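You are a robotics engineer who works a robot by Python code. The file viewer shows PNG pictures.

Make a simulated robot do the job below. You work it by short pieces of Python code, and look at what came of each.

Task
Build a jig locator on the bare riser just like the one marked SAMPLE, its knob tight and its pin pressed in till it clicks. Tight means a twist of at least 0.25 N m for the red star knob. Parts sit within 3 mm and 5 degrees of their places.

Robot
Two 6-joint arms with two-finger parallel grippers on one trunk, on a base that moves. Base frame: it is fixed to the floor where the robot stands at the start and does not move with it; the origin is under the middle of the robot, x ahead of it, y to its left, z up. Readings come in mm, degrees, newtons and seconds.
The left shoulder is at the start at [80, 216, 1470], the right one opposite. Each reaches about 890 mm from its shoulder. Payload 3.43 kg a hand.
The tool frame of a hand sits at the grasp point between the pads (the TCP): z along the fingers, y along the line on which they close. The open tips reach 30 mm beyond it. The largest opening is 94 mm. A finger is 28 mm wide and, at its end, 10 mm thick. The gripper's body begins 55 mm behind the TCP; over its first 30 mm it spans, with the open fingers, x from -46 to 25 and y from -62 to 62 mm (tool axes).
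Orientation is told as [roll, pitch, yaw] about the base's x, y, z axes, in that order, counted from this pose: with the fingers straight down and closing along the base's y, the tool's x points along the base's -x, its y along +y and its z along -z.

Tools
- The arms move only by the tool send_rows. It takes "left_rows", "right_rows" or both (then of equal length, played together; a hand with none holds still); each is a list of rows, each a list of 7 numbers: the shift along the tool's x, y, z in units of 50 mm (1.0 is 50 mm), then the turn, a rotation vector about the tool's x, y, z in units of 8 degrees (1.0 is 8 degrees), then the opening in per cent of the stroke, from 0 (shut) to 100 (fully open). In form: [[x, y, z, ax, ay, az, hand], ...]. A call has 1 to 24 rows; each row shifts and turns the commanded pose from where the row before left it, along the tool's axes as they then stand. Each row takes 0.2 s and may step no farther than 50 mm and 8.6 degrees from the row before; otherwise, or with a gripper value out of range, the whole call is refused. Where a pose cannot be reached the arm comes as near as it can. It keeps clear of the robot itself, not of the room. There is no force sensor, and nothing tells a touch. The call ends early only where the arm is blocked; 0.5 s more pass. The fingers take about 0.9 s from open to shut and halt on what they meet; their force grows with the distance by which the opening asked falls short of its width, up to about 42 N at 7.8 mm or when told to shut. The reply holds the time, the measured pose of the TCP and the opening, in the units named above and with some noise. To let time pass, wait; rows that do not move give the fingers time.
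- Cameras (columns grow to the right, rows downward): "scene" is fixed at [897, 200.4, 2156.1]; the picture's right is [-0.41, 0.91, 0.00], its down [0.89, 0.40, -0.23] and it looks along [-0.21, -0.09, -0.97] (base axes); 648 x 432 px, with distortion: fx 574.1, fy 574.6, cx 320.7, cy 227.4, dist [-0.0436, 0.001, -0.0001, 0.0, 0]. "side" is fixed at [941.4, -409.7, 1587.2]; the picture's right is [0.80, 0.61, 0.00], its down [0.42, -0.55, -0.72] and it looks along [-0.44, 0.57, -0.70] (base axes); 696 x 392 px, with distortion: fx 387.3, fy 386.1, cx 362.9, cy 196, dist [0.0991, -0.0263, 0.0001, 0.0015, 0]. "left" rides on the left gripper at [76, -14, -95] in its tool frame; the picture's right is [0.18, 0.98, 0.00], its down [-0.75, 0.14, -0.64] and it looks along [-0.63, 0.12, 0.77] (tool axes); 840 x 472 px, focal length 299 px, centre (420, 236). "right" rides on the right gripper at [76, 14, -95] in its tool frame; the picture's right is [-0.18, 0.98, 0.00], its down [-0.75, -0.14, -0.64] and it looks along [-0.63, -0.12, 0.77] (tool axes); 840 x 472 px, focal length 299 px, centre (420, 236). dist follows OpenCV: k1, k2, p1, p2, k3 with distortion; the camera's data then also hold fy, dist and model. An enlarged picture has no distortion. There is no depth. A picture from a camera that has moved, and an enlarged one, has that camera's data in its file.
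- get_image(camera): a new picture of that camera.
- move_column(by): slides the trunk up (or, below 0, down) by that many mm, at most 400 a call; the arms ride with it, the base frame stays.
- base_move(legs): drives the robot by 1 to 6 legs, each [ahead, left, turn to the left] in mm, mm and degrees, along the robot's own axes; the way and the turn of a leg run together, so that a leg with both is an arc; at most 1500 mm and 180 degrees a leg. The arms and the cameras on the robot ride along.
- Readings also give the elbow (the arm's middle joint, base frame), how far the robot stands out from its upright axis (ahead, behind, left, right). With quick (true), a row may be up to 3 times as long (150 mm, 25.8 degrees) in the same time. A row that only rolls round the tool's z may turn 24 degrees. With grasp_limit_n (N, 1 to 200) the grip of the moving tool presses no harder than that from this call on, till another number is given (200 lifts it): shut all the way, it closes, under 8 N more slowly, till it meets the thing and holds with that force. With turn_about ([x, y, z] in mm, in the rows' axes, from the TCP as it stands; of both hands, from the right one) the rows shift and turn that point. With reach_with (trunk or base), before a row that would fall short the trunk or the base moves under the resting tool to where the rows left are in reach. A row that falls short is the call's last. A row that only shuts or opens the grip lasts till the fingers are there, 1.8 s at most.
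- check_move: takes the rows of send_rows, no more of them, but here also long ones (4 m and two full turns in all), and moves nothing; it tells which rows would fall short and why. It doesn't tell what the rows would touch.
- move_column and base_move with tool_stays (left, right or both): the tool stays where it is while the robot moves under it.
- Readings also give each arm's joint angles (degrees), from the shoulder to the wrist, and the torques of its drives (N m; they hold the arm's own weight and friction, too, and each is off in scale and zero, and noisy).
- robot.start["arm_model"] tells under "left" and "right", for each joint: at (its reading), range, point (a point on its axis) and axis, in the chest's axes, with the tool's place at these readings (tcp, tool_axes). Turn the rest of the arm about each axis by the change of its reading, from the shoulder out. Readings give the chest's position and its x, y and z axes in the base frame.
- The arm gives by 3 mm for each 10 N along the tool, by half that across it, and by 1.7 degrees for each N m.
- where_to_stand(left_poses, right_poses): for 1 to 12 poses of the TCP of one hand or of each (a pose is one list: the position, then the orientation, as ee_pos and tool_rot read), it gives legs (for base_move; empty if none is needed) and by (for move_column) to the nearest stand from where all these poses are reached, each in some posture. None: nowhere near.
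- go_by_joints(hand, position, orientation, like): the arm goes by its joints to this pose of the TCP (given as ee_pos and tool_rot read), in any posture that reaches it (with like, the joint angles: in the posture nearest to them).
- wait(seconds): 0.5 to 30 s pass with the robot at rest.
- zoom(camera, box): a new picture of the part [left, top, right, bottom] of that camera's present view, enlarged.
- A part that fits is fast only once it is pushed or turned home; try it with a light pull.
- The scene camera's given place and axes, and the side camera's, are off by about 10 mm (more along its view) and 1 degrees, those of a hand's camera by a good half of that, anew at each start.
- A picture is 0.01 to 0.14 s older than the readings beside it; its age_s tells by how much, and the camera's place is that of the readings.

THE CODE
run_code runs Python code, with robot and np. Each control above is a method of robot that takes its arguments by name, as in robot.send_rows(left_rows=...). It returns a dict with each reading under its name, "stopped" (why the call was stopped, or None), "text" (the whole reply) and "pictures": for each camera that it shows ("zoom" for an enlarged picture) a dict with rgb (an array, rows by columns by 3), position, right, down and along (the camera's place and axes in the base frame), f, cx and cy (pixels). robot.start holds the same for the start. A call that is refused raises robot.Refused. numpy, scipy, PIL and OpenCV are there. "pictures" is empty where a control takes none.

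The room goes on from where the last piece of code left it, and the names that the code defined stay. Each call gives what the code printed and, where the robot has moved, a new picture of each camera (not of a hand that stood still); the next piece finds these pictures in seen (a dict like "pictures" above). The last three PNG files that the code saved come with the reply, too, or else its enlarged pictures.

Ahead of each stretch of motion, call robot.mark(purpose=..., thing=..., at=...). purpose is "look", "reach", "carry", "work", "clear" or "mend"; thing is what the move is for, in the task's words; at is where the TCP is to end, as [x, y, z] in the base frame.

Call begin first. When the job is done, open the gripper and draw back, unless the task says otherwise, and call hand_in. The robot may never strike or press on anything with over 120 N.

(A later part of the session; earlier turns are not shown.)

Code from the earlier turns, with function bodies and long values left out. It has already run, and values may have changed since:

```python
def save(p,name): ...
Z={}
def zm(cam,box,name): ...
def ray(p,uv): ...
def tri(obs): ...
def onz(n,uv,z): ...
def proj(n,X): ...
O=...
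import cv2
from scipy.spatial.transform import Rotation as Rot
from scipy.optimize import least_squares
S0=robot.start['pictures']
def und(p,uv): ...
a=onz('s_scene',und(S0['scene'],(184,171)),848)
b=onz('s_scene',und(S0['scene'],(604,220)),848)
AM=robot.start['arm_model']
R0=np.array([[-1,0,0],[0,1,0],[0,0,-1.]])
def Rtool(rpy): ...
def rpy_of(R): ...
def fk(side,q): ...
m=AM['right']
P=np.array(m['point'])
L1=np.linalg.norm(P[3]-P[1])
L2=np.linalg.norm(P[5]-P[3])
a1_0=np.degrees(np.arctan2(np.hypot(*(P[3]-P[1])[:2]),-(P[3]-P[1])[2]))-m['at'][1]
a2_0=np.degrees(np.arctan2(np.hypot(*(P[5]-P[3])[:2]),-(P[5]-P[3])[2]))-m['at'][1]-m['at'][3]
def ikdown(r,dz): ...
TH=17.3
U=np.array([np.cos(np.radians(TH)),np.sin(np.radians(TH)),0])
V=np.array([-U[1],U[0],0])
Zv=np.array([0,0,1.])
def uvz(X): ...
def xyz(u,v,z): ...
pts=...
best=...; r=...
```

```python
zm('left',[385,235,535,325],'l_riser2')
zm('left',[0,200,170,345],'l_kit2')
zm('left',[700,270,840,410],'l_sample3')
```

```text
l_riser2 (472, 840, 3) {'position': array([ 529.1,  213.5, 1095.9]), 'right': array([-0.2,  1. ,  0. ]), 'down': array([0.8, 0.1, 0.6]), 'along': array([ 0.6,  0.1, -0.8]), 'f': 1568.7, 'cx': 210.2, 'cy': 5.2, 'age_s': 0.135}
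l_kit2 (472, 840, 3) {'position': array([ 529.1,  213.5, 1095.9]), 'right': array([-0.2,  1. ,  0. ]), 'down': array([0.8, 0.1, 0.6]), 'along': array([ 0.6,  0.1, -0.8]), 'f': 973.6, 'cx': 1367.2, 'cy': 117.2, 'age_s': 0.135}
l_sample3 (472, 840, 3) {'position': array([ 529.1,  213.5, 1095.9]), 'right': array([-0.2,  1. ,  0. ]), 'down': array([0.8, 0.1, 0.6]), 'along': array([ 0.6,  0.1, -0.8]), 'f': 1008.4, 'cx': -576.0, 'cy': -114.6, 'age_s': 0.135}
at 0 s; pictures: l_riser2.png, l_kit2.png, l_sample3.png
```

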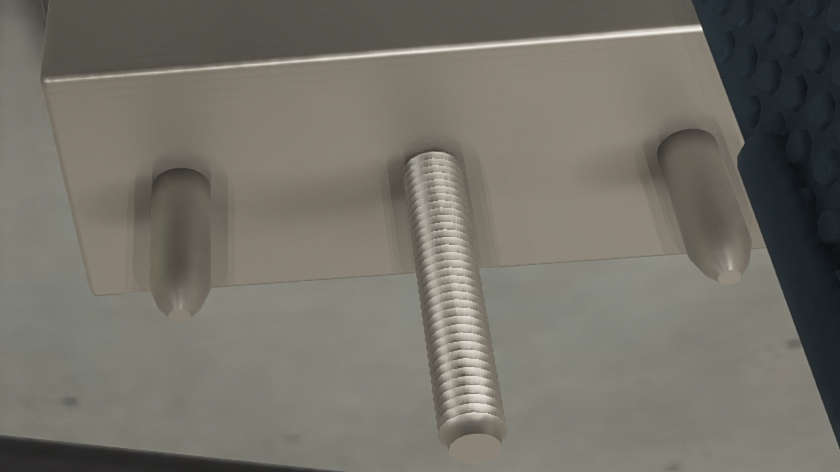

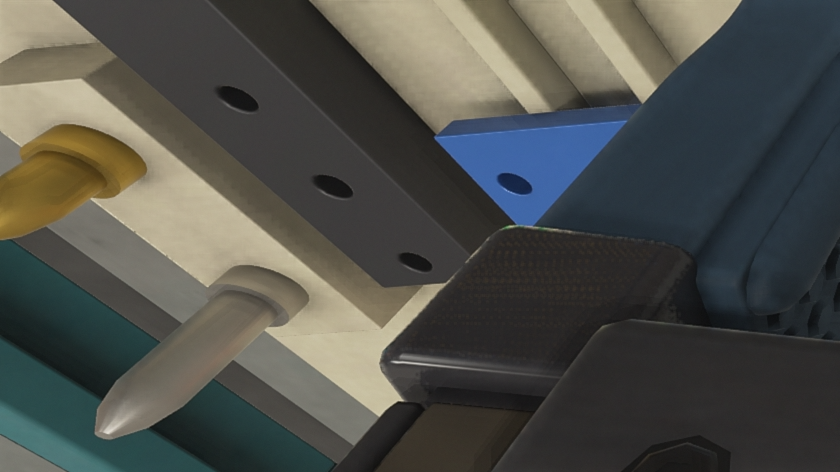

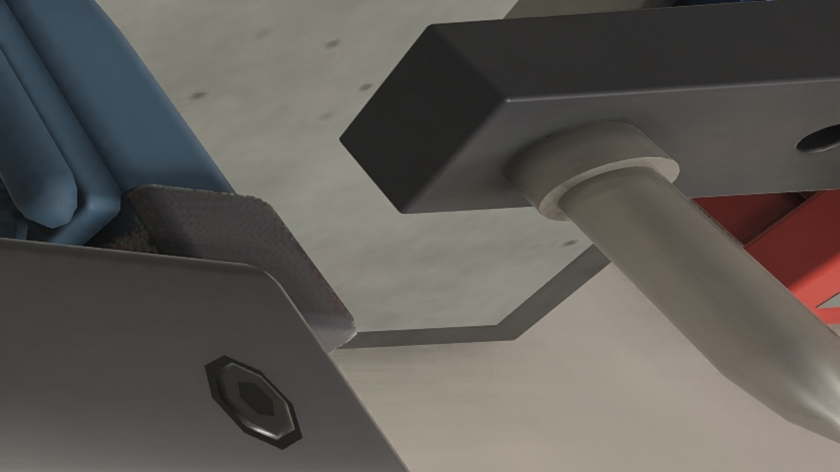

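```python
OB={k:list(v) for k,v in O.items()}
def add(n,**kw):
    for k,uv in kw.items(): OB.setdefault(k,[]).append((n,uv))
add('l_riser2',stud=(475,448),dowA=(179,315),dowB=(729,277),top00=(44,80),top10=(94,295))
add('sc_kit2',k0=(303.5,84),k1=(285.5,196.5),k2=(273,277.5),k3=(259.5,359),g0=(439.5,70.5),g1=(520,80.5),g2=(601,90),b0=(403,305.5),b1=(485.5,315.5),b2=(568,325.5),pinS=(94.5,337),pinG=(130,198),
    kc00=(265,26),kc01=(359,37),kc11=(304,391),kc10=(209,380),h00=(108,149),h01=(203,160),h11=(160,423),h10=(64,411),bc00=(384,255),bc01=(601,281),bc11=(589,376),bc10=(370,349))
add('sd_kit2',k0=(216,72),k1=(318.5,106.5),k2=(393.5,132),k3=(469.5,157.5),b0=(435,30),pinS=(468.5,222.5),pinG=(316.5,195),kc00=(154,93),kc01=(185,20),kc11=(504,126),kc10=(484,207),h00=(240,257),h01=(270,172),h11=(522,260),h10=(500,351),bc00=(387,37),bc10=(473,63),kb00=(154,116),hb00=(239,277),hb10=(497,369),bb00=(387,45),bb10=(471,72))
add('sd_kit3',b0=(225.5,174),b1=(242,117.5),b2=(257.5,64.5),g0=(32,115),g1=(53.5,62),g2=(74,12),bc00=(180,180),bc10=(261,205),bc01=(226,38),bc11=(300,59),knob=(420,263),r1=(527,181),r0=(518,241))
add('l_kit2',k1=(237.5,99),k2=(333,186.5),k3=(415,262),b0=(514.5,184),pinS=(101,433),bc00=(436,136),bb00=(453,121),kc10=(386,287),h01=(82,78),h11=(382,328))
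add('sc_sample',s00=(126,121),s10=(119,225),s01=(522,170),s11=(519,274),sh1=(310,195))
add('sd_sample',s00=(310,208),s10=(381,223))
add('l_sample3',s00=(505,100),s10=(402,212),sb00=(432,25),sb10=(340,139))
OB.pop('r1');OB.pop('r0')
def camkey(n):
    p=Z[n];pos=np.array(p['position'])
    if np.allclose(pos,S0['scene']['position']):return 'scene',None
    if np.allclose(pos,S0['side']['position']):return 'side',None
    return ('left' if n.startswith('l_') or n=='s_left' else 'right'),tuple(np.round(pos,1))
def Rc(p): 
    M=np.array([p['right'],p['down'],p['along']],float).T
    u,s,vt=np.linalg.svd(M);return u@vt
CAL={}
def BA(extra=None,sig=2.0,verbose=True,shot_sig=(1.0,0.15)):
    names=[k for k in OB if len(OB[k])>=2 or k in X0]
    shots=sorted({camkey(n) for k in names for n,_ in OB[k] if camkey(n)[1] is not None})
    cams=['scene','side','left','right']
    idx={c:6*i for i,c in enumerate(cams)};o=24
    for s in shots: idx[s]=o;o+=6
    for k in names: idx[k]=o;o+=3
    x0=np.zeros(o)
    for c in cams+shots:
        if c in CAL: x0[idx[c]:idx[c]+6]=CAL[c]
    for k in names: x0[idx[k]:idx[k]+3]=X0[k] if k in X0 else tri(OB[k])[0]
    L=[(k,n,np.array(uv,float)) for k in names for n,uv in OB[k]]
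    pics=sorted({n for _,n,_ in L});ck={n:camkey(n) for n in pics};RC={n:Rc(Z[n]) for n in pics}
    pi=np.array([pics.index(n) for _,n,_ in L]);ki=np.array([idx[k] for k,_,_ in L]);UV=np.array([uv for *_,uv in L])
    F=np.array([Z[n]['f'] for n in pics])[pi];C=np.array([[Z[n]['cx'],Z[n]['cy']] for n in pics])[pi]
    def f(x,full=False):
        Rs=[];Ps=[]
        for n in pics:
            c,s=ck[n];d=x[idx[c]:idx[c]+6];R=RC[n];pos=np.array(Z[n]['position'])+R@d[:3];R=R@Rot.from_rotvec(np.radians(d[3:])).as_matrix()
            if s is not None:
                e=x[idx[(c,s)]:idx[(c,s)]+6];pos=pos+e[:3];R=Rot.from_rotvec(np.radians(e[3:])).as_matrix()@R
            Rs.append(R);Ps.append(pos)
        Rs=np.array(Rs)[pi];Ps=np.array(Ps)[pi]
        X=np.stack([x[ki],x[ki+1],x[ki+2]],1)
        v=np.einsum('nij,ni->nj',Rs,X-Ps)
        e=(C+F[:,None]*v[:,:2]/v[:,2:]-UV)
        if full: return e
        r=[e.ravel()/sig]
        for c in cams:
            d=x[idx[c]:idx[c]+6];k=1 if c in('scene','side') else .55
            r.append(d/(k*np.array([8,8,14,.8,.8,.8])))
        for s in shots:
            r.append(x[idx[s]:idx[s]+6]/np.array([shot_sig[0]]*3+[shot_sig[1]]*3))
        Pn={k:x[idx[k]:idx[k]+3] for k in names}
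        if extra: r.append(np.array(extra(Pn)))
        return np.concatenate(r)
    s=least_squares(f,x0,loss='soft_l1',f_scale=2.0,x_scale='jac')
    x=s.x
    for c in cams+shots: CAL[c]=x[idx[c]:idx[c]+6]
    Pn={k:x[idx[k]:idx[k]+3] for k in names};X0.update(Pn)
    e=f(x,True);cov=np.linalg.pinv(s.jac.T@s.jac);sd=np.sqrt(np.diag(cov))
    if verbose:
        print('rms',np.sqrt((e**2).mean()).round(2),[(k,n,ee.round(0).tolist()) for (k,n,_),ee in zip(L,e) if np.abs(ee).max()>4])
        for c in cams+shots: print(c,np.round(CAL[c],2).tolist(),np.round(sd[idx[c]:idx[c]+6],2).tolist())
    return Pn,{k:sd[idx[k]:idx[k]+3] for k in names}
X0={'kb00':xyz(640,-300,860),'hb00':xyz(700,-350,860),'hb10':xyz(800,-350,860),'sb00':xyz(740,250,950),'sb10':xyz(780,250,950),'sh1':xyz(760,320,975)}
def extra(P):
    r=[]
    def same(ks,s=0.15):
        ks=[k for k in ks if k in P];m=np.mean([P[k][2] for k in ks]);r.extend([(P[k][2]-m)/s for k in ks])
    def vert(a,b):
        if a in P and b in P: r.extend((P[a]-P[b])[:2]/0.2)
    same(['top00','top01','top10','top11']);same(['dowA','dowB']);same(['bolt00','bolt01','bolt10','bolt11'],.4)
    same(['k0','k1','k2','k3','kc00','kc01','kc10','kc11'],.25);same(['h00','h01','h10','h11'],.3);same(['b0','b1','b2','bc00','bc01','bc10','bc11'],.25);same(['g0','g1','g2'])
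    same(['mat00','mat01','mat11'],.5);same(['s00','s01','s10','s11','sh1'],.3)
    for a,b in[('kb00','kc00'),('hb00','h00'),('hb10','h10'),('bb00','bc00'),('bb10','bc10'),('sb00','s00'),('sb10','s10')]: vert(a,b)
    r.extend((P['stud']-(P['dowA']+P['dowB'])/2)[:2]/0.1)
    return r
X0.update(s01=xyz(740,400,975),s11=xyz(780,400,975),bb10=xyz(760,-230,870))
PT,SD=BA(extra)
for k in PT: print(k,uvz(PT[k]),SD[k])
```

```text
rms 0.54 []
scene [-1.34, 2.83, -1.02, -0.32, -0.25, 0.51] [5.95, 5.78, 11.05, 0.26, 0.28, 0.34]
side [-3.34, -3.12, 1.82, -0.06, -0.2, 0.05] [5.44, 5.6, 8.76, 0.27, 0.3, 0.31]
left [-0.06, -0.04, 1.68, -0.04, 0.17, -0.15] [3.97, 4.12, 5.67, 0.25, 0.29, 0.29]
right [-0.0, 0.0, -0.0, 0.0, 0.0, 0.0] [4.4, 4.4, 7.7, 0.44, 0.44, 0.44]
('left', (np.float64(529.1), np.float64(213.5), np.float64(1095.9))) [0.02, 0.0, -0.02, 0.0, -0.0, 0.03] [1.0, 0.99, 1.0, 0.14, 0.14, 0.15]
stud [725.7  59.3 989.6] [4.8 4.3 5.8]
dowA [725.4  25.1 967.6] [4.8 4.2 5.9]
dowB [726.   93.5 967.6] [4.9 4.4 5.9]
bolt00 [683.4   8.5 872.2] [4.9 4.3 6.6]
bolt01 [683.8 111.1 872.2] [5.  4.6 6.6]
bolt10 [766.5   7.6 872.2] [5.1 4.4 6.6]
bolt11 [767.2 110.8 872.3] [5.2 4.8 6.6]
top00 [704.    9.8 945.1] [4.8 4.1 6. ]
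top10 [747.1   9.4 945.1] [5.  4.2 6. ]
top01 [704.8 108.9 945.1] [4.9 4.6 6. ]
top11 [747.7 109.1 945.1] [5.  4.6 6. ]
g0 [ 642.7 -231.1  878.1] [4.9 4.6 6.4]
g1 [ 643.  -197.   878.1] [4.9 4.4 6.4]
g2 [ 643.3 -162.7  878.1] [4.8 4.3 6.4]
b0 [ 743.5 -232.2  881. ] [5.2 4.5 6.4]
b1 [ 743.7 -197.7  880.9] [5.2 4.4 6.4]
b2 [ 744.  -163.6  880.9] [5.1 4.3 6.4]
k0 [ 655.7 -286.5  881.1] [5.  4.8 6.4]
k1 [ 704.1 -287.   881.1] [5.1 4.7 6.4]
k2 [ 738.3 -287.3  881.1] [5.3 4.7 6.4]
k3 [ 772.5 -287.6  881.1] [5.4 4.7 6.4]
pinS [ 777.5 -344.2  936.7] [5.5 4.9 6.1]
pinG [ 717.7 -343.3  915.8] [5.3 5.  6.4]
knob [ 840.1 -253.   891. ] [5.8 4.7 6.7]
smp_pin [ 767.6  258.7 1028.5] [5.2 5.4 6. ]
smp_knob [ 768.3  341.2 1005.7] [5.5 6.1 6.3]
mat00 [ 592.3 -402.4  859.2] [5.3 5.7 6.9]
mat01 [ 593.5 -132.   859.3] [5.  4.5 6.9]
mat11 [ 894.1 -133.7  859.3] [6.  4.7 6.9]
kc00 [ 632.9 -306.1  881.1] [5.  4.9 6.4]
kc01 [ 633.3 -266.3  881.1] [5.  4.7 6.4]
kc11 [ 783.3 -267.7  881.1] [5.5 4.6 6.4]
kc10 [ 783.3 -306.9  881.1] [5.6 4.8 6.4]
h00 [ 692.6 -363.4  881. ] [5.3 5.2 6.4]
h01 [ 692.8 -323.5  881. ] [5.2 4.9 6.4]
h11 [ 803.  -324.3  881. ] [5.7 4.9 6.4]
h10 [ 802.7 -363.9  881. ] [5.8 5.1 6.4]
bc00 [ 723.7 -242.7  880.9] [5.1 4.5 6.4]
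bc01 [ 724.2 -152.6  880.9] [5.1 4.3 6.4]
bc11 [ 763.7 -152.5  880.9] [5.2 4.3 6.4]
bc10 [ 763.5 -242.8  880.9] [5.3 4.5 6.4]
kb00 [ 632.9 -306.1  860.7] [5.  4.9 7. ]
hb00 [ 692.6 -363.4  861.9] [5.3 5.2 7. ]
hb10 [ 802.7 -363.9  863.5] [5.8 5.1 7. ]
bb00 [ 723.7 -242.7  873.8] [5.1 4.5 6.4]
bb10 [ 763.5 -242.8  873.7] [5.3 4.5 6.7]
s00 [748.  235.9 972.6] [5.1 5.3 6. ]
s10 [787.2 235.6 972.6] [5.3 5.4 6. ]
s01 [748.9 386.8 972.6] [5.6 6.4 6. ]
s11 [788.3 386.7 972.6] [5.7 6.5 6. ]
sh1 [767.7 307.1 972.6] [5.4 5.8 6. ]
sb00 [748.  235.9 953.9] [5.2 5.3 6.1]
sb10 [787.2 235.6 953.6] [5.3 5.4 6.1]
at 0 s; pictures: none, as the robot has not moved
```

```python
th=np.radians(47.3);D=xyz(113,-196,0)[:2]
Vm=np.array([[np.sin(th),-(1-np.cos(th))],[1-np.cos(th),np.sin(th)]])/th
al=np.linalg.solve(Vm,D);print(D,al)
for s in np.linspace(1e-3,1,8):
    t=th*s;c=np.array([[np.sin(t),-(1-np.cos(t))],[1-np.cos(t),np.sin(t)]])/t@(al*s);Rz=np.array([[np.cos(t),-np.sin(t)],[np.sin(t),np.cos(t)]])
    print([uvz(np.r_[c+Rz@p,0])[:2].round().tolist() for p in ([0,0],[606,229],[423,-183],[150,-230],[150,230])])
rend=np.r_[D+Rz@[423,-183],1000]
robot.mark(purpose='reach',thing='blue shim',at=rend.round().tolist())
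r=robot.base_move(legs=[[float(al[0]),float(al[1]),47.3]])
print(r['text'])
```

```text
[ 166.2 -153.5] [  93.3 -213.3]
[[0.0, -0.0], [647.0, 39.0], [350.0, -300.0], [75.0, -264.0], [211.0, 175.0]]
[[6.0, -33.0], [643.0, 82.0], [388.0, -290.0], [111.0, -286.0], [195.0, 166.0]]
[[15.0, -65.0], [635.0, 124.0], [425.0, -275.0], [150.0, -304.0], [180.0, 155.0]]
[[28.0, -95.0], [621.0, 165.0], [460.0, -256.0], [190.0, -317.0], [166.0, 142.0]]
[[45.0, -124.0], [603.0, 204.0], [493.0, -233.0], [232.0, -325.0], [154.0, 128.0]]
[[65.0, -151.0], [581.0, 241.0], [522.0, -206.0], [274.0, -329.0], [143.0, 112.0]]
[[87.0, -175.0], [554.0, 275.0], [548.0, -176.0], [316.0, -327.0], [135.0, 96.0]]
[[113.0, -196.0], [523.0, 305.0], [571.0, -143.0], [358.0, -320.0], [128.0, 78.0]]
t: 2.7
left_ee_pos: [407.9, 447.6, 1000.1]
left_tool_rot: [-0.1, 0.0, 47.2]
left_grip_width: 93.7
left_joint angles: [1.4, 29.2, 0.0, 73.6, 0.0, -102.7, -1.4]
left_joint torques: [-0.6, 23.16, 0.93, 10.19, -0.12, -0.11, 0.07]
left_elbow: [199.0, 208.1, 1168.4]
right_ee_pos: [586.3, 32.7, 999.7]
right_tool_rot: [-0.2, 0.0, 47.2]
right_grip_width: 94.2
right_joint angles: [-5.3, 0.4, 0.0, 114.0, 0.0, -114.4, 5.3]
right_joint torques: [0.69, 11.14, 0.68, 7.34, -0.06, -0.09, -0.12]
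right_elbow: [401.4, -210.0, 1107.1]
trunk travel left (down, up): [-801.0, 39.0]
robot x, y, heading: [161.4, -153.3, 47.1]
stands out: [652.0, 398.0, 366.0, 380.0]
chest position: [162.3, -151.9, 1469.5]
chest axes: [[0.6796, 0.7336, 0.0004], [-0.7336, 0.6796, -0.0009], [-0.0009, 0.0003, 1.0]]
at 3 s; pictures: scene, right, left, side
```

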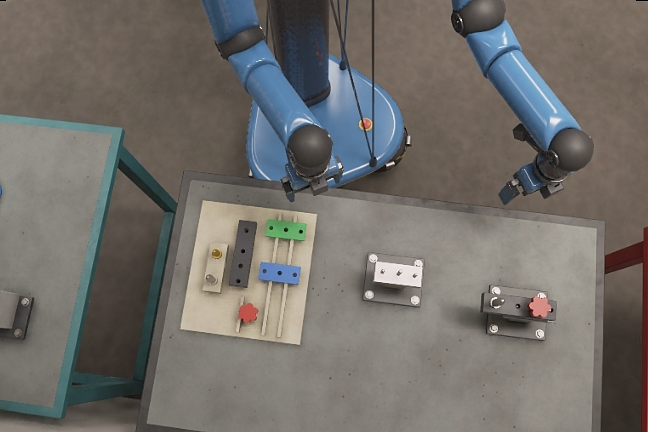

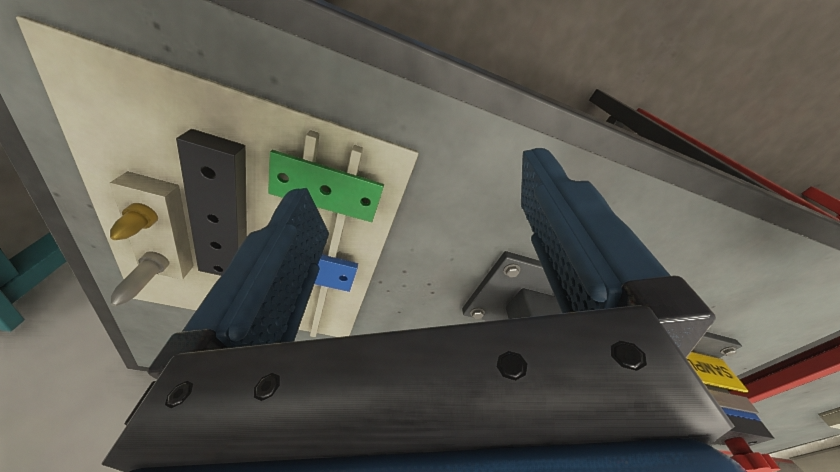

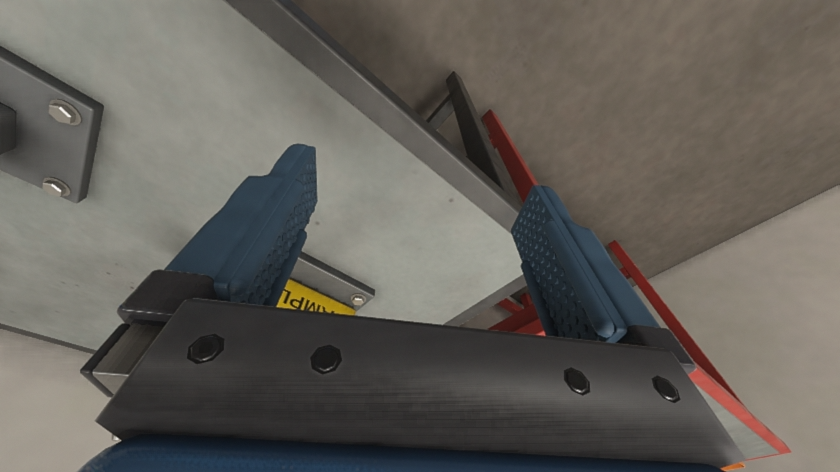

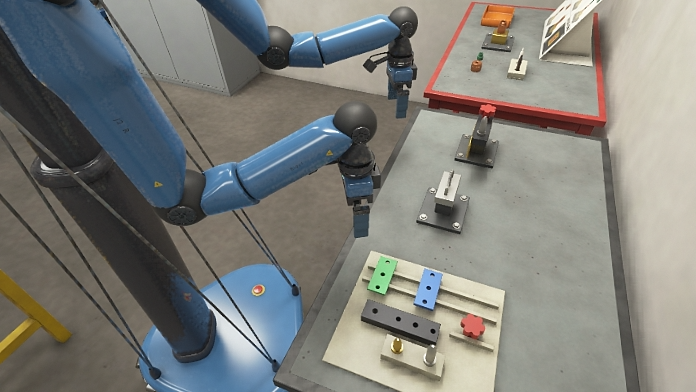

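```python
LAST=r;LOG=[r]
def zm(cam,box,name):
    r=robot.zoom(camera=cam,box=box)
    p=r['pictures']['zoom']; Z[name]=p; save(p,name+'.png'); return p
zm('right',[90,115,430,315],'r1_kit')
zm('right',[670,330,800,460],'r1_sample')
zm('right',[440,235,580,325],'r1_riser')
```

```text
at 3 s; pictures: r1_kit.png, r1_sample.png, r1_riser.png
```

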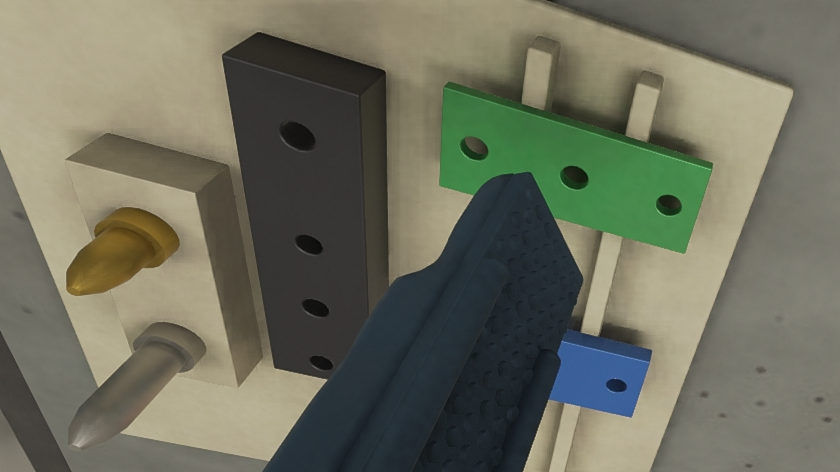

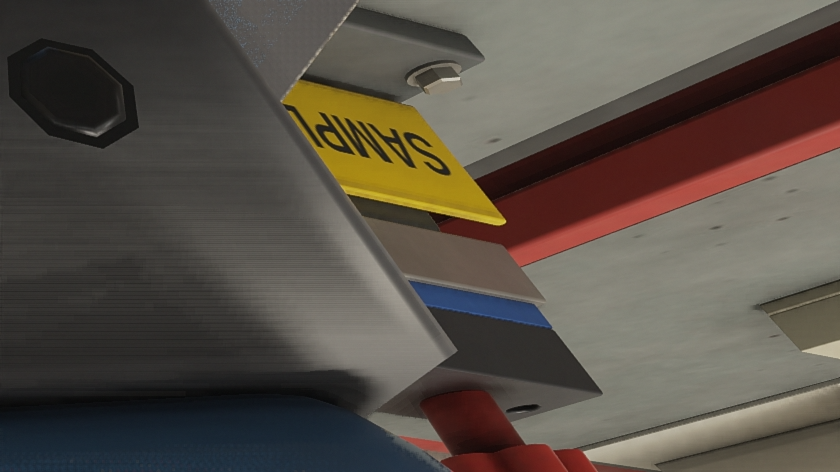

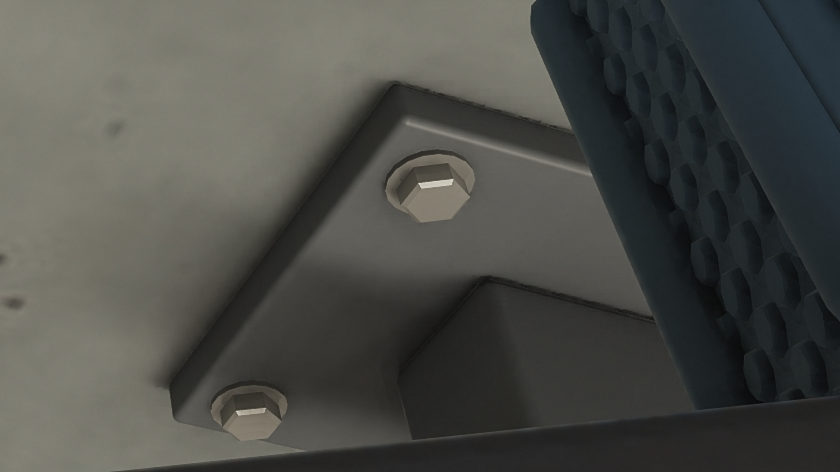

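```python
add('r1_kit',k0=(297,136),k1=(309,244.5),k2=(315,308),k3=(321,363),g0=(474,148),g1=(574,177.5),g2=(668.5,205),b2=(616.5,385.5),pinS=(75,445),pinG=(71,291),kc00=(223,56),kc01=(360,96),kc10=(274,367),kb00=(258,32),h00=(66,159),h01=(197,193),h11=(237,387),bc01=(649,365),bc11=(633,417),mat01=(793,91))
add('r1_riser',bolt00=(436,204),bolt10=(252,426))
add('r1_sample',s01=(602,393))
zm('left',[0,70,200,210],'l_2a')
zm('right',[220,140,400,320],'r1_fL')
zm('right',[470,130,650,310],'r1_fR')
PT,SD=BA(extra)
```

```text
rms 0.59 []
scene [-2.32, 2.94, -1.23, -0.36, -0.24, 0.55] [5.75, 5.51, 10.78, 0.24, 0.26, 0.28]
side [-4.16, -1.32, 1.1, 0.02, -0.09, 0.03] [4.78, 4.67, 8.04, 0.23, 0.27, 0.26]
left [-0.73, 1.51, 2.18, -0.03, 0.18, -0.07] [3.33, 3.2, 4.55, 0.23, 0.26, 0.25]
right [1.92, -0.81, 0.07, -0.05, 0.1, -0.18] [3.19, 3.26, 4.47, 0.25, 0.25, 0.25]
('left', (np.float64(529.1), np.float64(213.5), np.float64(1095.9))) [0.09, -0.02, 0.02, 0.01, -0.0, 0.02] [0.99, 0.99, 0.99, 0.14, 0.14, 0.15]
('right', (np.float64(521.8), np.float64(-13.7), np.float64(1095.9))) [-0.08, 0.06, -0.03, -0.0, -0.01, 0.02] [0.99, 0.99, 0.99, 0.14, 0.14, 0.15]
at 3 s; pictures: l_2a.png, r1_fL.png, r1_fR.png
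```

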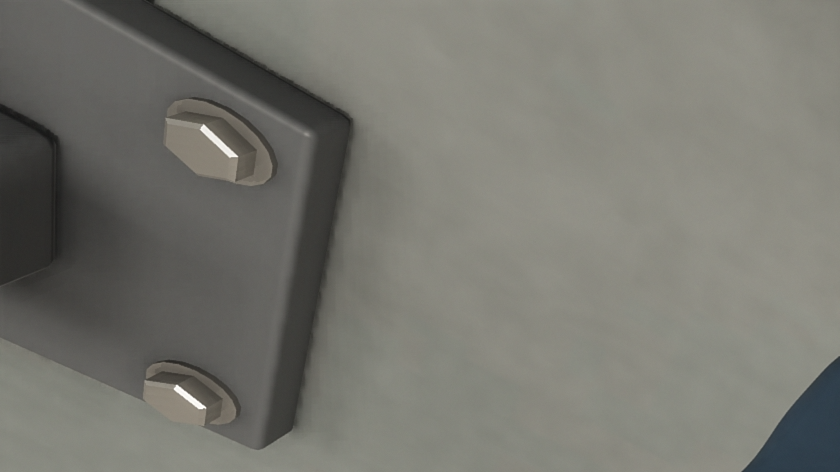

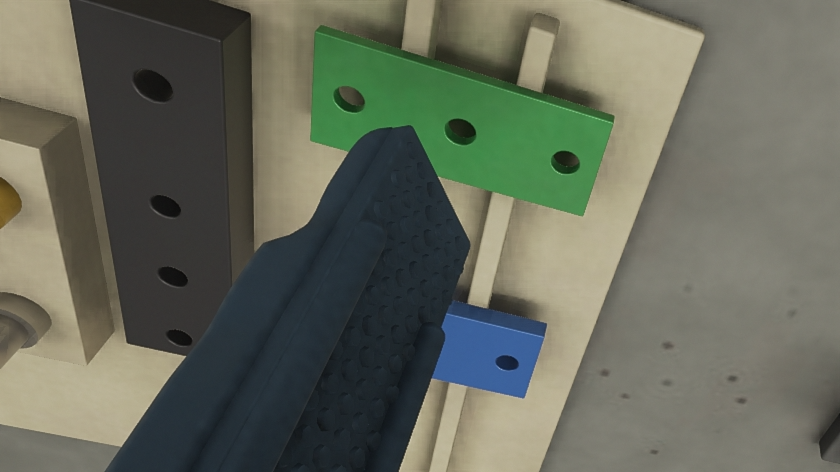

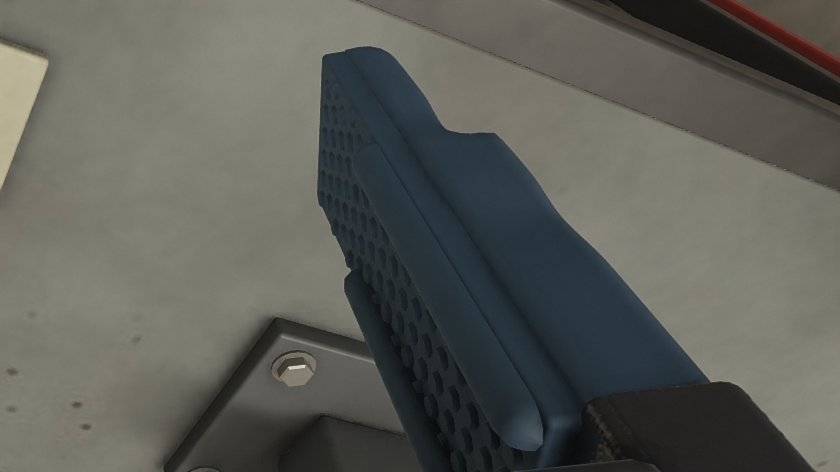

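```python
add('l_2a',bolt01=(201,153),bolt11=(175,402))
def toolR(r,side='right'): return Rtool(r[side+'_tool_rot'])
for r_,p in ((robot.start,S0['right']),(LAST,Z['r1_fL'])):
    Rt=toolR(r_);print(np.round(Rt.T@Rc(p),4).tolist(),Rt.T@(p['position']-np.array(r_['right_ee_pos'])))
CT=np.array([76,14,-95.]);CR=toolR(LAST).T@Rc(Z['r1_fL'])
def toolray(n,uv,cal=True):
    p=Z[n] if isinstance(n,str) else n;d=CAL['right'] if cal else np.zeros(6)
    o=CT+CR@d[:3];R=CR@Rot.from_rotvec(np.radians(d[3:])).as_matrix()
    v=R@np.array([(uv[0]-p['cx'])/p['f'],(uv[1]-p['cy'])/p['f'],1]);return o,v/np.linalg.norm(v)
def toolpt(n,uv,ax,val,cal=True):
    o,v=toolray(n,uv,cal);return o+v*(val-o[ax])/v[ax]
for cal in(False,True):
  for n,uv in(('r1_fL',(411,126)),('r1_fL',(470,245)),('r1_fR',(324,55)),('r1_fR',(318,200))):
    print(toolpt(n,uv,2,30,cal),toolpt(n,uv,1,-47 if n=='r1_fL' else 47,cal))
```

```text
[[-0.1844, -0.7543, -0.6301], [0.9828, -0.1405, -0.1195], [0.0017, -0.6414, 0.7672]] [ 76.7  12.7 -93.9]
[[-0.185, -0.7531, -0.6314], [0.9827, -0.1434, -0.1169], [-0.0025, -0.6421, 0.7666]] [ 77.9  15.5 -96.3]
[ 12.7 -53.   30. ] [ 18.4 -47.   18.8]
[-16. -53.  30.] [ -7.7 -47.   18.8]
[12.6 48.7 30. ] [15.8 47.  23.7]
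[-17.3  48.6  30. ] [-13.   47.   24.3]
[ 12.9 -50.6  30. ] [ 16.3 -47.   23.2]
[-15.8 -50.6  30. ] [-10.8 -47.   23.3]
[13.1 50.7 30. ] [19.8 47.  16.7]
[-16.6  50.7  30. ] [-6.8 47.  16.9]
at 3 s; pictures: none, as the robot has not moved
```

```python
zm('side',[325,180,405,246],'sd_rg2')
zm('scene',[265,140,365,207],'sc_rg2')
zm('left',[260,130,600,260],'l_f')
```

```text
at 3 s; pictures: sd_rg2.png, sc_rg2.png, l_f.png
```

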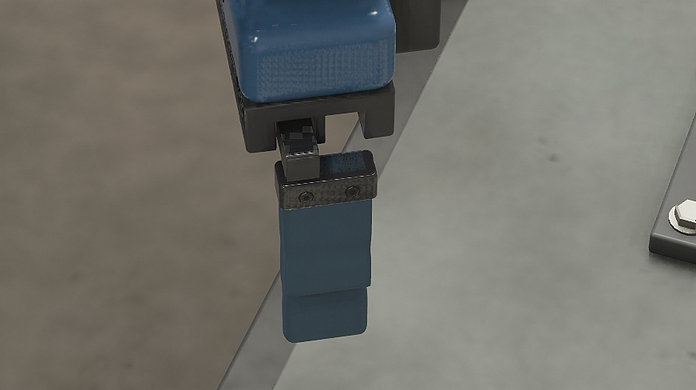

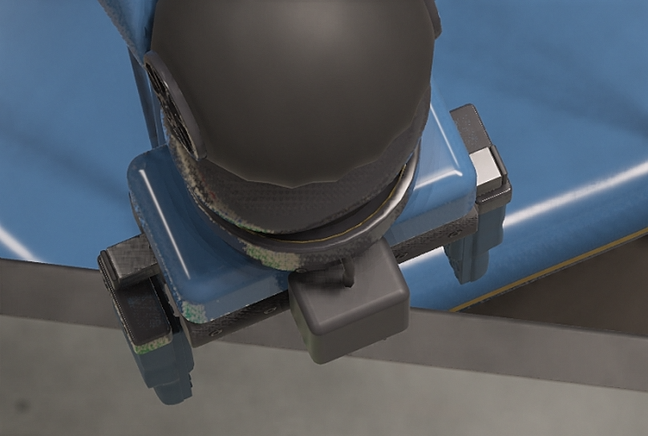

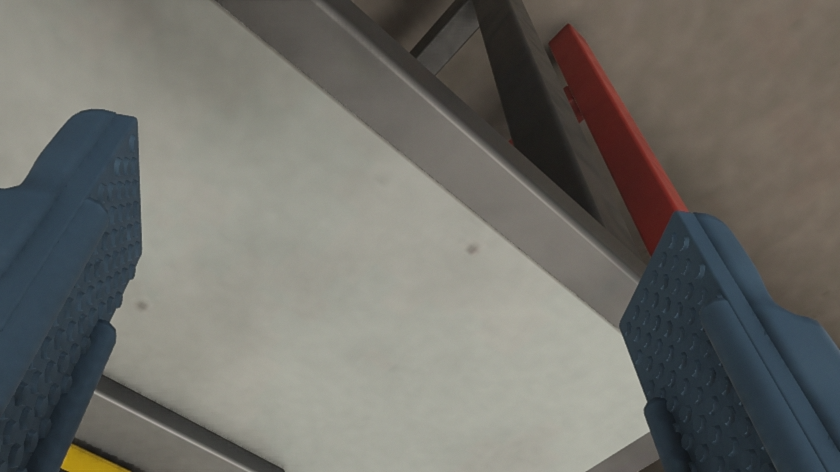

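```python
PT,SD=BA(extra,verbose=False)
CMD={'p':np.array([584.5,32.3,1000.3]),'R':Rtool([0,0,47.17]),'g':100.}
def rows_from(poses,start=None):
    p,R=(CMD['p'],CMD['R']) if start is None else start;rows=[]
    for q,Q,g in poses:
        d=R.T@(q-p);w=np.degrees(Rot.from_matrix(R.T@Q).as_rotvec())
        rows.append([*(d/50).tolist(),*(w/8).tolist(),float(np.clip(g,0,100))]);p,R=q,Q
    return rows
def ease(n,k=.3):
    t=(np.arange(n)+.5)/n;v=np.minimum(1,np.minimum(t,1-t)/k+0.12);s=np.cumsum(v);return s/s[-1]
def seg(p1,R1,g1,n,start=None,k=.3):
    p0,R0_,g0=(CMD['p'],CMD['R'],CMD['g']) if start is None else start
    w=Rot.from_matrix(R0_.T@R1).as_rotvec()
    return [(p0+(p1-p0)*s,R0_@Rot.from_rotvec(w*s).as_matrix(),g0+(g1-g0)*s) for s in ease(n,k)]
def fkworld(r):
    p,R=fk('right',r['right_joint angles'])
    L=LOG;hd=np.mean([np.degrees(np.arctan2(x['chest axes'][0][1],x['chest axes'][0][0])) for x in L]+[x['robot x, y, heading'][2] for x in L])
    c=np.mean([x['chest position'][:2] for x in L]+[x['robot x, y, heading'][:2] for x in L],0);cz=1470+39.0-r['trunk travel left (down, up)'][1]
    Rz=Rot.from_euler('z',hd,degrees=True).as_matrix();return np.r_[c,cz]+Rz@p,Rz@R
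def show(r):
    p,R=fkworld(r)
    print('t',r['t'],'stop',r['stopped'],'| cmd',uvz(CMD['p']),np.round(rpy_of(CMD['R']),2).tolist(),'| read',uvz(np.array(r['right_ee_pos'])),r['right_tool_rot'],'| fk',uvz(p),np.round(rpy_of(R),2).tolist())
    print('   grip',r['right_grip_width'],'q',r['right_joint angles'],'tau',r['right_joint torques'],'trunk',r['trunk travel left (down, up)'])
def send(poses,**kw):
    global LAST
    rows=rows_from(poses)
    r=robot.send_rows(right_rows=rows,**kw)
    CMD['p'],CMD['R'],CMD['g']=poses[-1][0].copy(),poses[-1][1].copy(),poses[-1][2]
    LAST=r;LOG.append(r);r['cmd']=(CMD['p'].copy(),CMD['R'].copy());show(r)
    if r['stopped']: print(r['text'])
    return r
def check(poses): print(robot.check_move(right_rows=rows_from(poses))['text'])
def yaw_of(a,b): d=PT[b]-PT[a];return np.degrees(np.arctan2(d[1],d[0]))
yb=yaw_of('b0','b2');print(yb,uvz(PT['b1']))
tgt=PT['b1'].copy();tgt[2]=950
poses=seg(tgt,Rtool([0,0,yb]),66,10)
print(np.array(rows_from(poses)).round(2).tolist())
check(poses)
robot.mark(purpose='reach',thing='blue shim',at=[round(tgt[0]),round(tgt[1]),904])
r=send(poses)
```

```text
106.8209039402877 [ 745.8 -197.9  881.3]
[[-0.09, -0.1, 0.04, 0.0, 0.0, -0.28, 98.74], [-0.2, -0.23, 0.08, 0.0, 0.0, -0.6, 96.01], [-0.27, -0.37, 0.12, 0.0, 0.0, -0.92, 91.81], [-0.23, -0.42, 0.13, 0.0, 0.0, -0.97, 87.4], [-0.17, -0.45, 0.13, 0.0, 0.0, -0.97, 83.0], [-0.11, -0.47, 0.13, 0.0, 0.0, -0.97, 78.6], [-0.05, -0.48, 0.13, 0.0, 0.0, -0.97, 74.19], [0.02, -0.46, 0.12, 0.0, 0.0, -0.92, 69.99], [0.05, -0.3, 0.08, 0.0, 0.0, -0.6, 67.26], [0.03, -0.13, 0.04, 0.0, 0.0, -0.28, 66.0]]
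every row is in reach
t 5.8 stop None | cmd [ 745.8 -197.9  950. ] [0.0, 0.0, 106.82] | read [ 747.3 -199.5  950.6] [-0.1, 0.0, 106.6] | fk [ 745.4 -198.7  951.1] [-0.1, -0.03, 106.63]
   grip 62.0 q [12.6, 20.4, 0.0, 78.5, 0.0, -98.8, -72.1] tau [0.68, 19.58, 0.61, 7.55, -0.06, -0.28, -0.15] trunk [-801.0, 39.0]
at 6 s; pictures: scene, right, side
```

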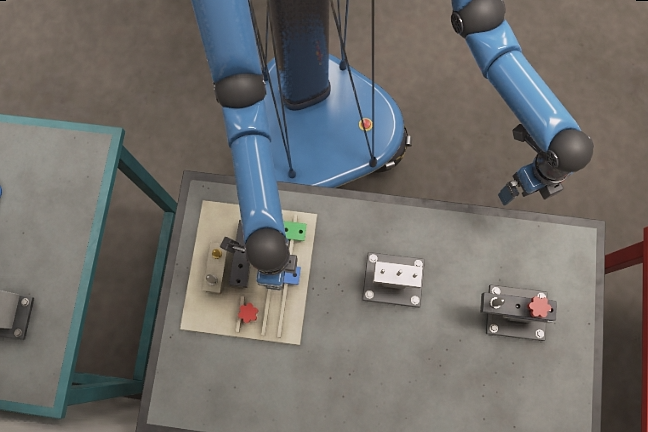

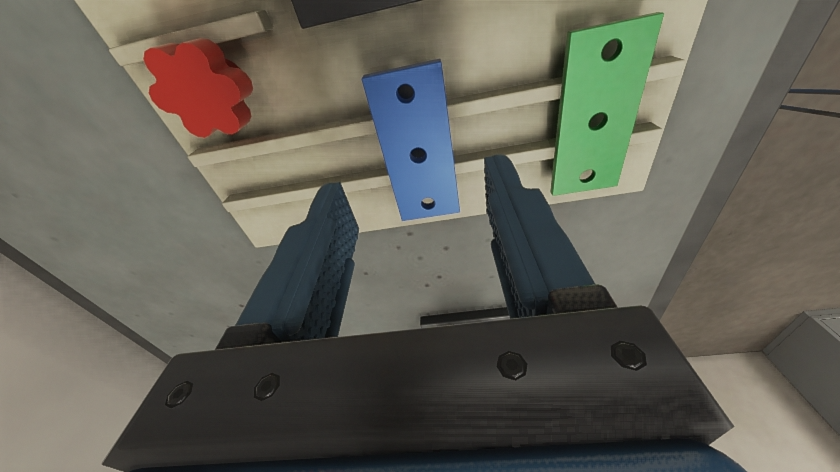

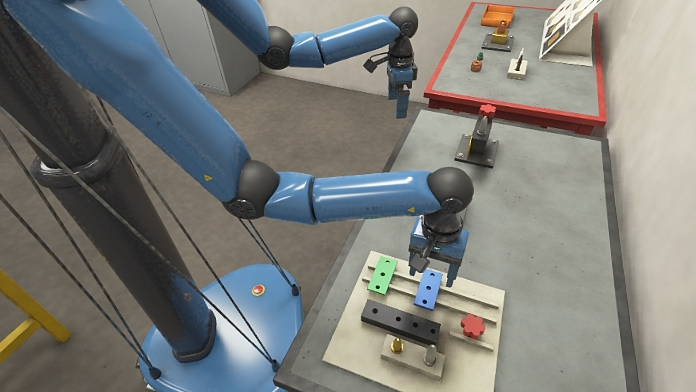

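```python
zm('right',[300,45,540,245],'r2_a')
zm('right',[440,0,780,210],'r2_b')
zm('right',[70,0,400,255],'r2_c')
```

```text
at 6 s; pictures: r2_a.png, r2_b.png, r2_c.png
```

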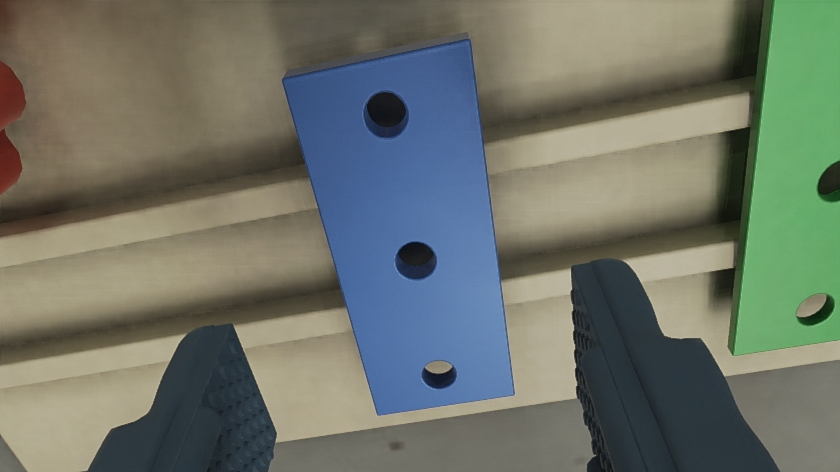

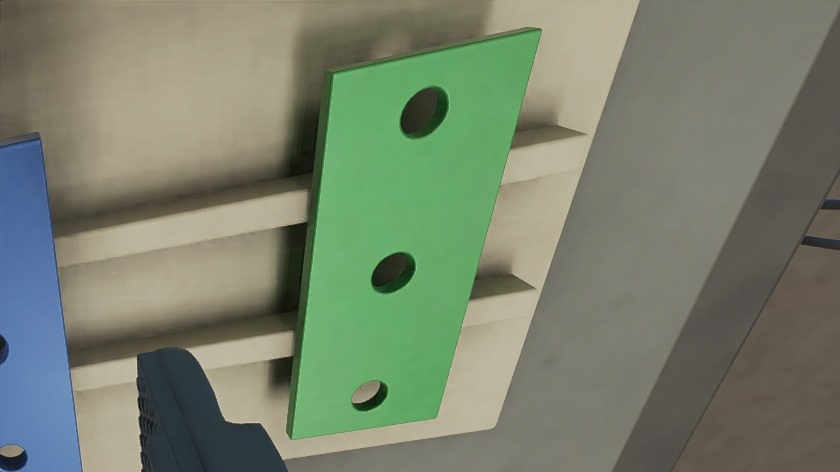

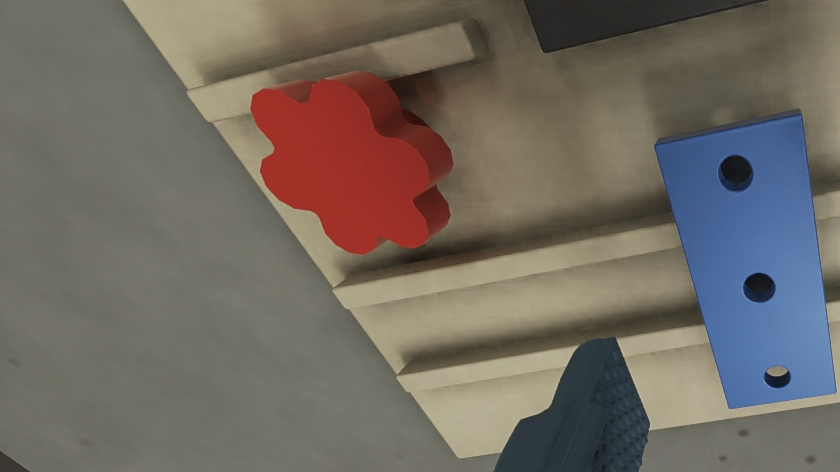

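```python
zm('side',[385,245,495,315],'sd_rg3')
```

```text
at 6 s; pictures: sd_rg3.png
```

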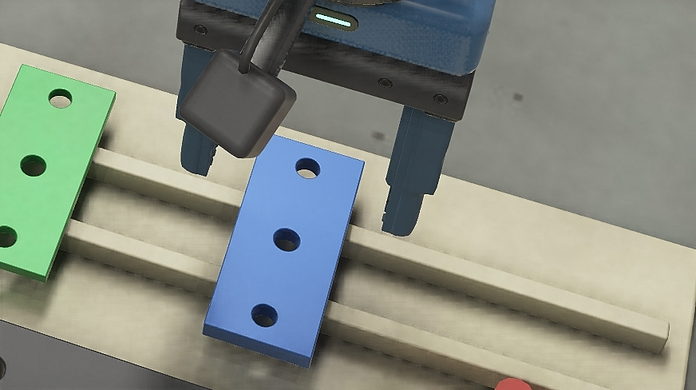

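```python
add('r2_a',b0=(386,114.5),b1=(416,260.5),b2=(439,374.5),bc10=(283,79),bc00=(470,39),bc01=(514,395),bc11=(378,415))
add('r2_b',g0=(424.5,112),g1=(393,272.5),g2=(369,395),mat01=(496,428))
add('r2_c',kc11=(545,52),mat11=(459,458))
add('sd_rg3',b0=(264,315),b1=(286.5,239.5),b2=(307.5,167.5),g1=(33,165.5),g2=(60,98.5))
# shots of the right hand: name prefix -> reading
SH={'r1':LOG[0],'r2':LOG[1]}
LOG[0]['cmd']=(np.array([584.5,32.3,1000.3]),Rtool([0,0,47.17]))
TIP=[('r1_fL','r1',94.1,1,-1,(411,126)),('r1_fL','r1',94.1,-1,-1,(470,245)),('r1_fR','r1',94.1,1,1,(324,55)),('r1_fR','r1',94.1,-1,1,(318,200)),
     ('r2_a','r2',62.05,1,-1,(232,324)),('r2_a','r2',62.05,-1,-1,(276,434)),('r2_a','r2',62.05,1,1,(572,266)),
     ('sd_rg3','r2',62.05,1,-1,(383,231)),('sd_rg3','r2',62.05,1,1,(206,176))]
CR=np.array([[-0.1812,-0.7545,-0.6308],[0.9835,-0.139,-0.1162],[0,-0.6414,0.7672]]);u_,s_,vt_=np.linalg.svd(CR);CR=u_@vt_
def rv(d): return Rot.from_rotvec(np.radians(d)).as_matrix()
FP=np.array([13.5,2.,30.])
def shotpose(s):
    p,R=fkworld(SH[s]);e=CAL.get(s,np.zeros(6));return p+e[:3]+CAL.get('base',np.zeros(3)),rv(e[3:])@R
def BA2(extra=None,sig=1.5,verbose=True):
    global FP
    names=[k for k in OB if len(OB[k])>=2 or k in X0]
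    L=[(k,n,np.array(uv,float)) for k in names for n,uv in OB[k]]
    pics=sorted({n for _,n,_ in L}|{t[0] for t in TIP})
    def ck(n):
        c,s=camkey(n);return (c,n.split('_')[0]) if c=='right' else (c,(c,s) if s else None)
    CK={n:ck(n) for n in pics};RC={n:Rc(Z[n]) for n in pics}
    shots=sorted({s for c,s in CK.values() if s is not None},key=str);cams=['scene','side','left','right']
    idx={};o=0
    for s in cams+shots: idx[s]=o;o+=6
    for k in names+['FP','base']: idx[k]=o;o+=3
    x0=np.zeros(o)
    for c in cams+shots:
        if c in CAL: x0[idx[c]:idx[c]+6]=CAL[c]
    for k in names: x0[idx[k]:idx[k]+3]=X0[k] if k in X0 else tri(OB[k])[0]
    x0[idx['FP']:idx['FP']+3]=FP
    FKS={s:fkworld(SH[s]) for s in shots if isinstance(s,str)}
    allobs=[(n,uv) for _,n,uv in L]+[(t[0],t[5]) for t in TIP]
    pi=np.array([pics.index(n) for n,_ in allobs]);ki=np.array([idx[k] for k,_,_ in L]);UV=np.array([uv for _,uv in allobs],float)
    F=np.array([Z[n]['f'] for n in pics])[pi];C=np.array([[Z[n]['cx'],Z[n]['cy']] for n in pics])[pi]
    W=np.r_[np.ones(len(L))/sig,np.ones(len(TIP))/2.5][:,None]
    def f(x,full=False):
        TP={s:(FKS[s][0]+x[idx[s]:idx[s]+3],rv(x[idx[s]+3:idx[s]+6])@FKS[s][1]) for s in FKS}
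        DR={c:rv(x[idx[c]+3:idx[c]+6]) for c in cams};Rs=[];Ps=[]
        for n in pics:
            c,s=CK[n];d=x[idx[c]:idx[c]+6]
            if c=='right':
                p,Rt=TP[s];R=Rt@CR;pos=p+Rt@CT+R@d[:3];R=R@DR[c]
            else:
                R=RC[n];pos=np.array(Z[n]['position'])+R@d[:3];R=R@DR[c]
                if s is not None:
                    e=x[idx[s]:idx[s]+6];pos=pos+e[:3];R=rv(e[3:])@R
            Rs.append(R);Ps.append(pos)
        Rs=np.array(Rs)[pi];Ps=np.array(Ps)[pi]
        a,dd,zt=x[idx['FP']:idx['FP']+3]
        X=np.vstack([np.stack([x[ki],x[ki+1],x[ki+2]],1)]+[TP[t[1]][0]+TP[t[1]][1]@np.array([t[3]*a,t[4]*(t[2]/2+dd),zt]) for t in TIP])
        v=np.einsum('nij,ni->nj',Rs,X-Ps);e=(C+F[:,None]*v[:,:2]/v[:,2:]-UV)
        if full: return e
        r=[(e*W).ravel(),np.array([(a-13.5)/1,(dd-1)/2,(zt-30)/0.7]),x[idx['base']:idx['base']+3]]
        for c in cams: r.append(x[idx[c]:idx[c]+6]/((1 if c in('scene','side') else .55)*np.array([8,8,14,.8,.8,.8])))
        for s in shots: r.append(x[idx[s]:idx[s]+6]/(np.array([.5]*3+[.08]*3) if isinstance(s,str) else np.array([1.2]*3+[.15]*3)))
        if extra: r.append(np.array(extra({k:x[idx[k]:idx[k]+3] for k in names})))
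        return np.concatenate(r)
    s=least_squares(f,x0,loss='soft_l1',f_scale=2.0,x_scale='jac',max_nfev=25);x=s.x
    for c in cams+shots: CAL[c]=x[idx[c]:idx[c]+6]
    FP=x[idx['FP']:idx['FP']+3];Pn={k:x[idx[k]:idx[k]+3] for k in names};X0.update(Pn)
    e=f(x,True);sd=np.sqrt(np.diag(np.linalg.pinv(s.jac.T@s.jac)))
    if verbose:
        print('rms',np.sqrt((e**2).mean()).round(2),[(k,n,ee.round(0).tolist()) for (k,n,_),ee in zip(L,e) if np.abs(ee).max()>3]);print('tips',e[len(L):].round(1).tolist(),'FP',FP)
        for c in cams+[s for s in shots if isinstance(s,str)]: print(c,np.round(CAL[c],2).tolist(),np.round(sd[idx[c]:idx[c]+6],2).tolist())
    return Pn,{k:sd[idx[k]:idx[k]+3] for k in names}
PT,SD=BA2(extra)
for k in ['b0','b1','b2','bb00','g1','k0','k2','kb00','stud','dowA','dowB','top00','mat01','pinS','knob','s00']: print(k,uvz(PT[k]),SD[k])
print(yaw_of('b0','b2'),yaw_of('dowA','dowB'),uvz(shotpose('r2')[0]))
```

```text
rms 0.6 [('stud', 'l_riser', [0.0, 4.0]), ('bolt00', 'l_riser', [0.0, 3.0])]
tips [[0.5, -0.8], [1.0, 0.7], [-0.7, 1.0], [-0.1, -2.1], [-0.9, -0.2], [0.2, 1.1], [0.7, 0.3], [0.7, -0.3], [-0.8, 0.3]] FP [13.9  1.5 29.8]
scene [-2.14, 4.4, 9.66, -0.37, -0.28, 0.73] [4.87, 4.25, 4.94, 0.19, 0.22, 0.15]
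side [-5.3, 1.28, 8.15, -0.06, 0.06, 0.13] [2.82, 2.82, 3.6, 0.18, 0.18, 0.16]
left [-1.43, -0.43, 6.54, -0.01, 0.03, 0.02] [1.49, 1.57, 1.74, 0.2, 0.18, 0.18]
right [2.14, -2.67, 4.79, -0.13, -0.15, -0.01] [0.42, 0.65, 1.54, 0.16, 0.14, 0.13]
r1 [-0.22, -0.04, 0.08, 0.0, -0.0, 0.01] [0.48, 0.43, 0.44, 0.08, 0.08, 0.07]
r2 [0.18, 0.16, -0.03, 0.0, -0.0, -0.02] [0.49, 0.44, 0.44, 0.08, 0.08, 0.07]
b0 [ 744.6 -233.1  877.8] [0.6 0.8 1.3]
b1 [ 744.9 -199.   877.7] [0.6 0.8 1.3]
b2 [ 745.3 -164.9  877.7] [0.6 0.8 1.3]
bb00 [ 724.9 -243.6  870.5] [0.6 0.8 1.3]
g1 [ 644.8 -198.   874.6] [0.5 0.7 1.2]
k0 [ 657.1 -287.1  877.8] [0.7 1.  1.3]
k2 [ 739.2 -288.1  877.8] [0.7 1.  1.3]
kb00 [ 634.5 -306.5  858.5] [0.7 1.  1.4]
stud [727.9  56.6 985.9] [0.8 0.9 1.5]
dowA [727.5  22.6 964.1] [0.7 0.9 1.4]
dowB [728.4  90.5 964.1] [0.9 1.  1.5]
top00 [706.2   7.5 941.6] [0.7 0.8 1.4]
mat01 [ 595.9 -133.2  857.5] [0.7 0.7 1.4]
pinS [ 777.8 -344.7  932.8] [0.9 1.1 1.4]
knob [ 840.5 -254.3  887.7] [1.  1.3 2.2]
s00 [750.9 231.9 969.1] [1.2 1.5 1.7]
106.68683507418254 106.55916763165233 [ 745.6 -198.6  951.1]
at 6 s; pictures: none, as the robot has not moved
```

```python
CMD['p']=shotpose('r2')[0];CMD['R']=Rtool([0,0,106.62])
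tgt=PT['b1'].copy();tgt[2]=901.4
poses=seg(tgt,Rtool([0,0,yaw_of('b0','b2')]),54,5)
robot.mark(purpose='reach',thing='blue shim',at=tgt.round().tolist())
r=send(poses);SH['r3']=r
zm('right',[290,70,550,290],'r3_a')
zm('side',[385,250,495,320],'sd_rg4')
```

```text
t 7.4 stop None | cmd [ 744.9 -199.   901.4] [0.0, 0.0, 106.69] | read [ 746.5 -199.4  897.7] [0.0, 0.1, 107.2] | fk [ 745.1 -199.7  899.9] [0.09, 0.03, 107.13]
   grip 51.0 q [12.7, 20.8, 0.0, 68.7, 0.0, -89.6, -72.7] tau [0.53, 19.05, 0.72, 7.55, -0.07, -0.27, -0.08] trunk [-801.0, 39.0]
at 7 s; pictures: scene, right, side, r3_a.png, sd_rg4.png
```

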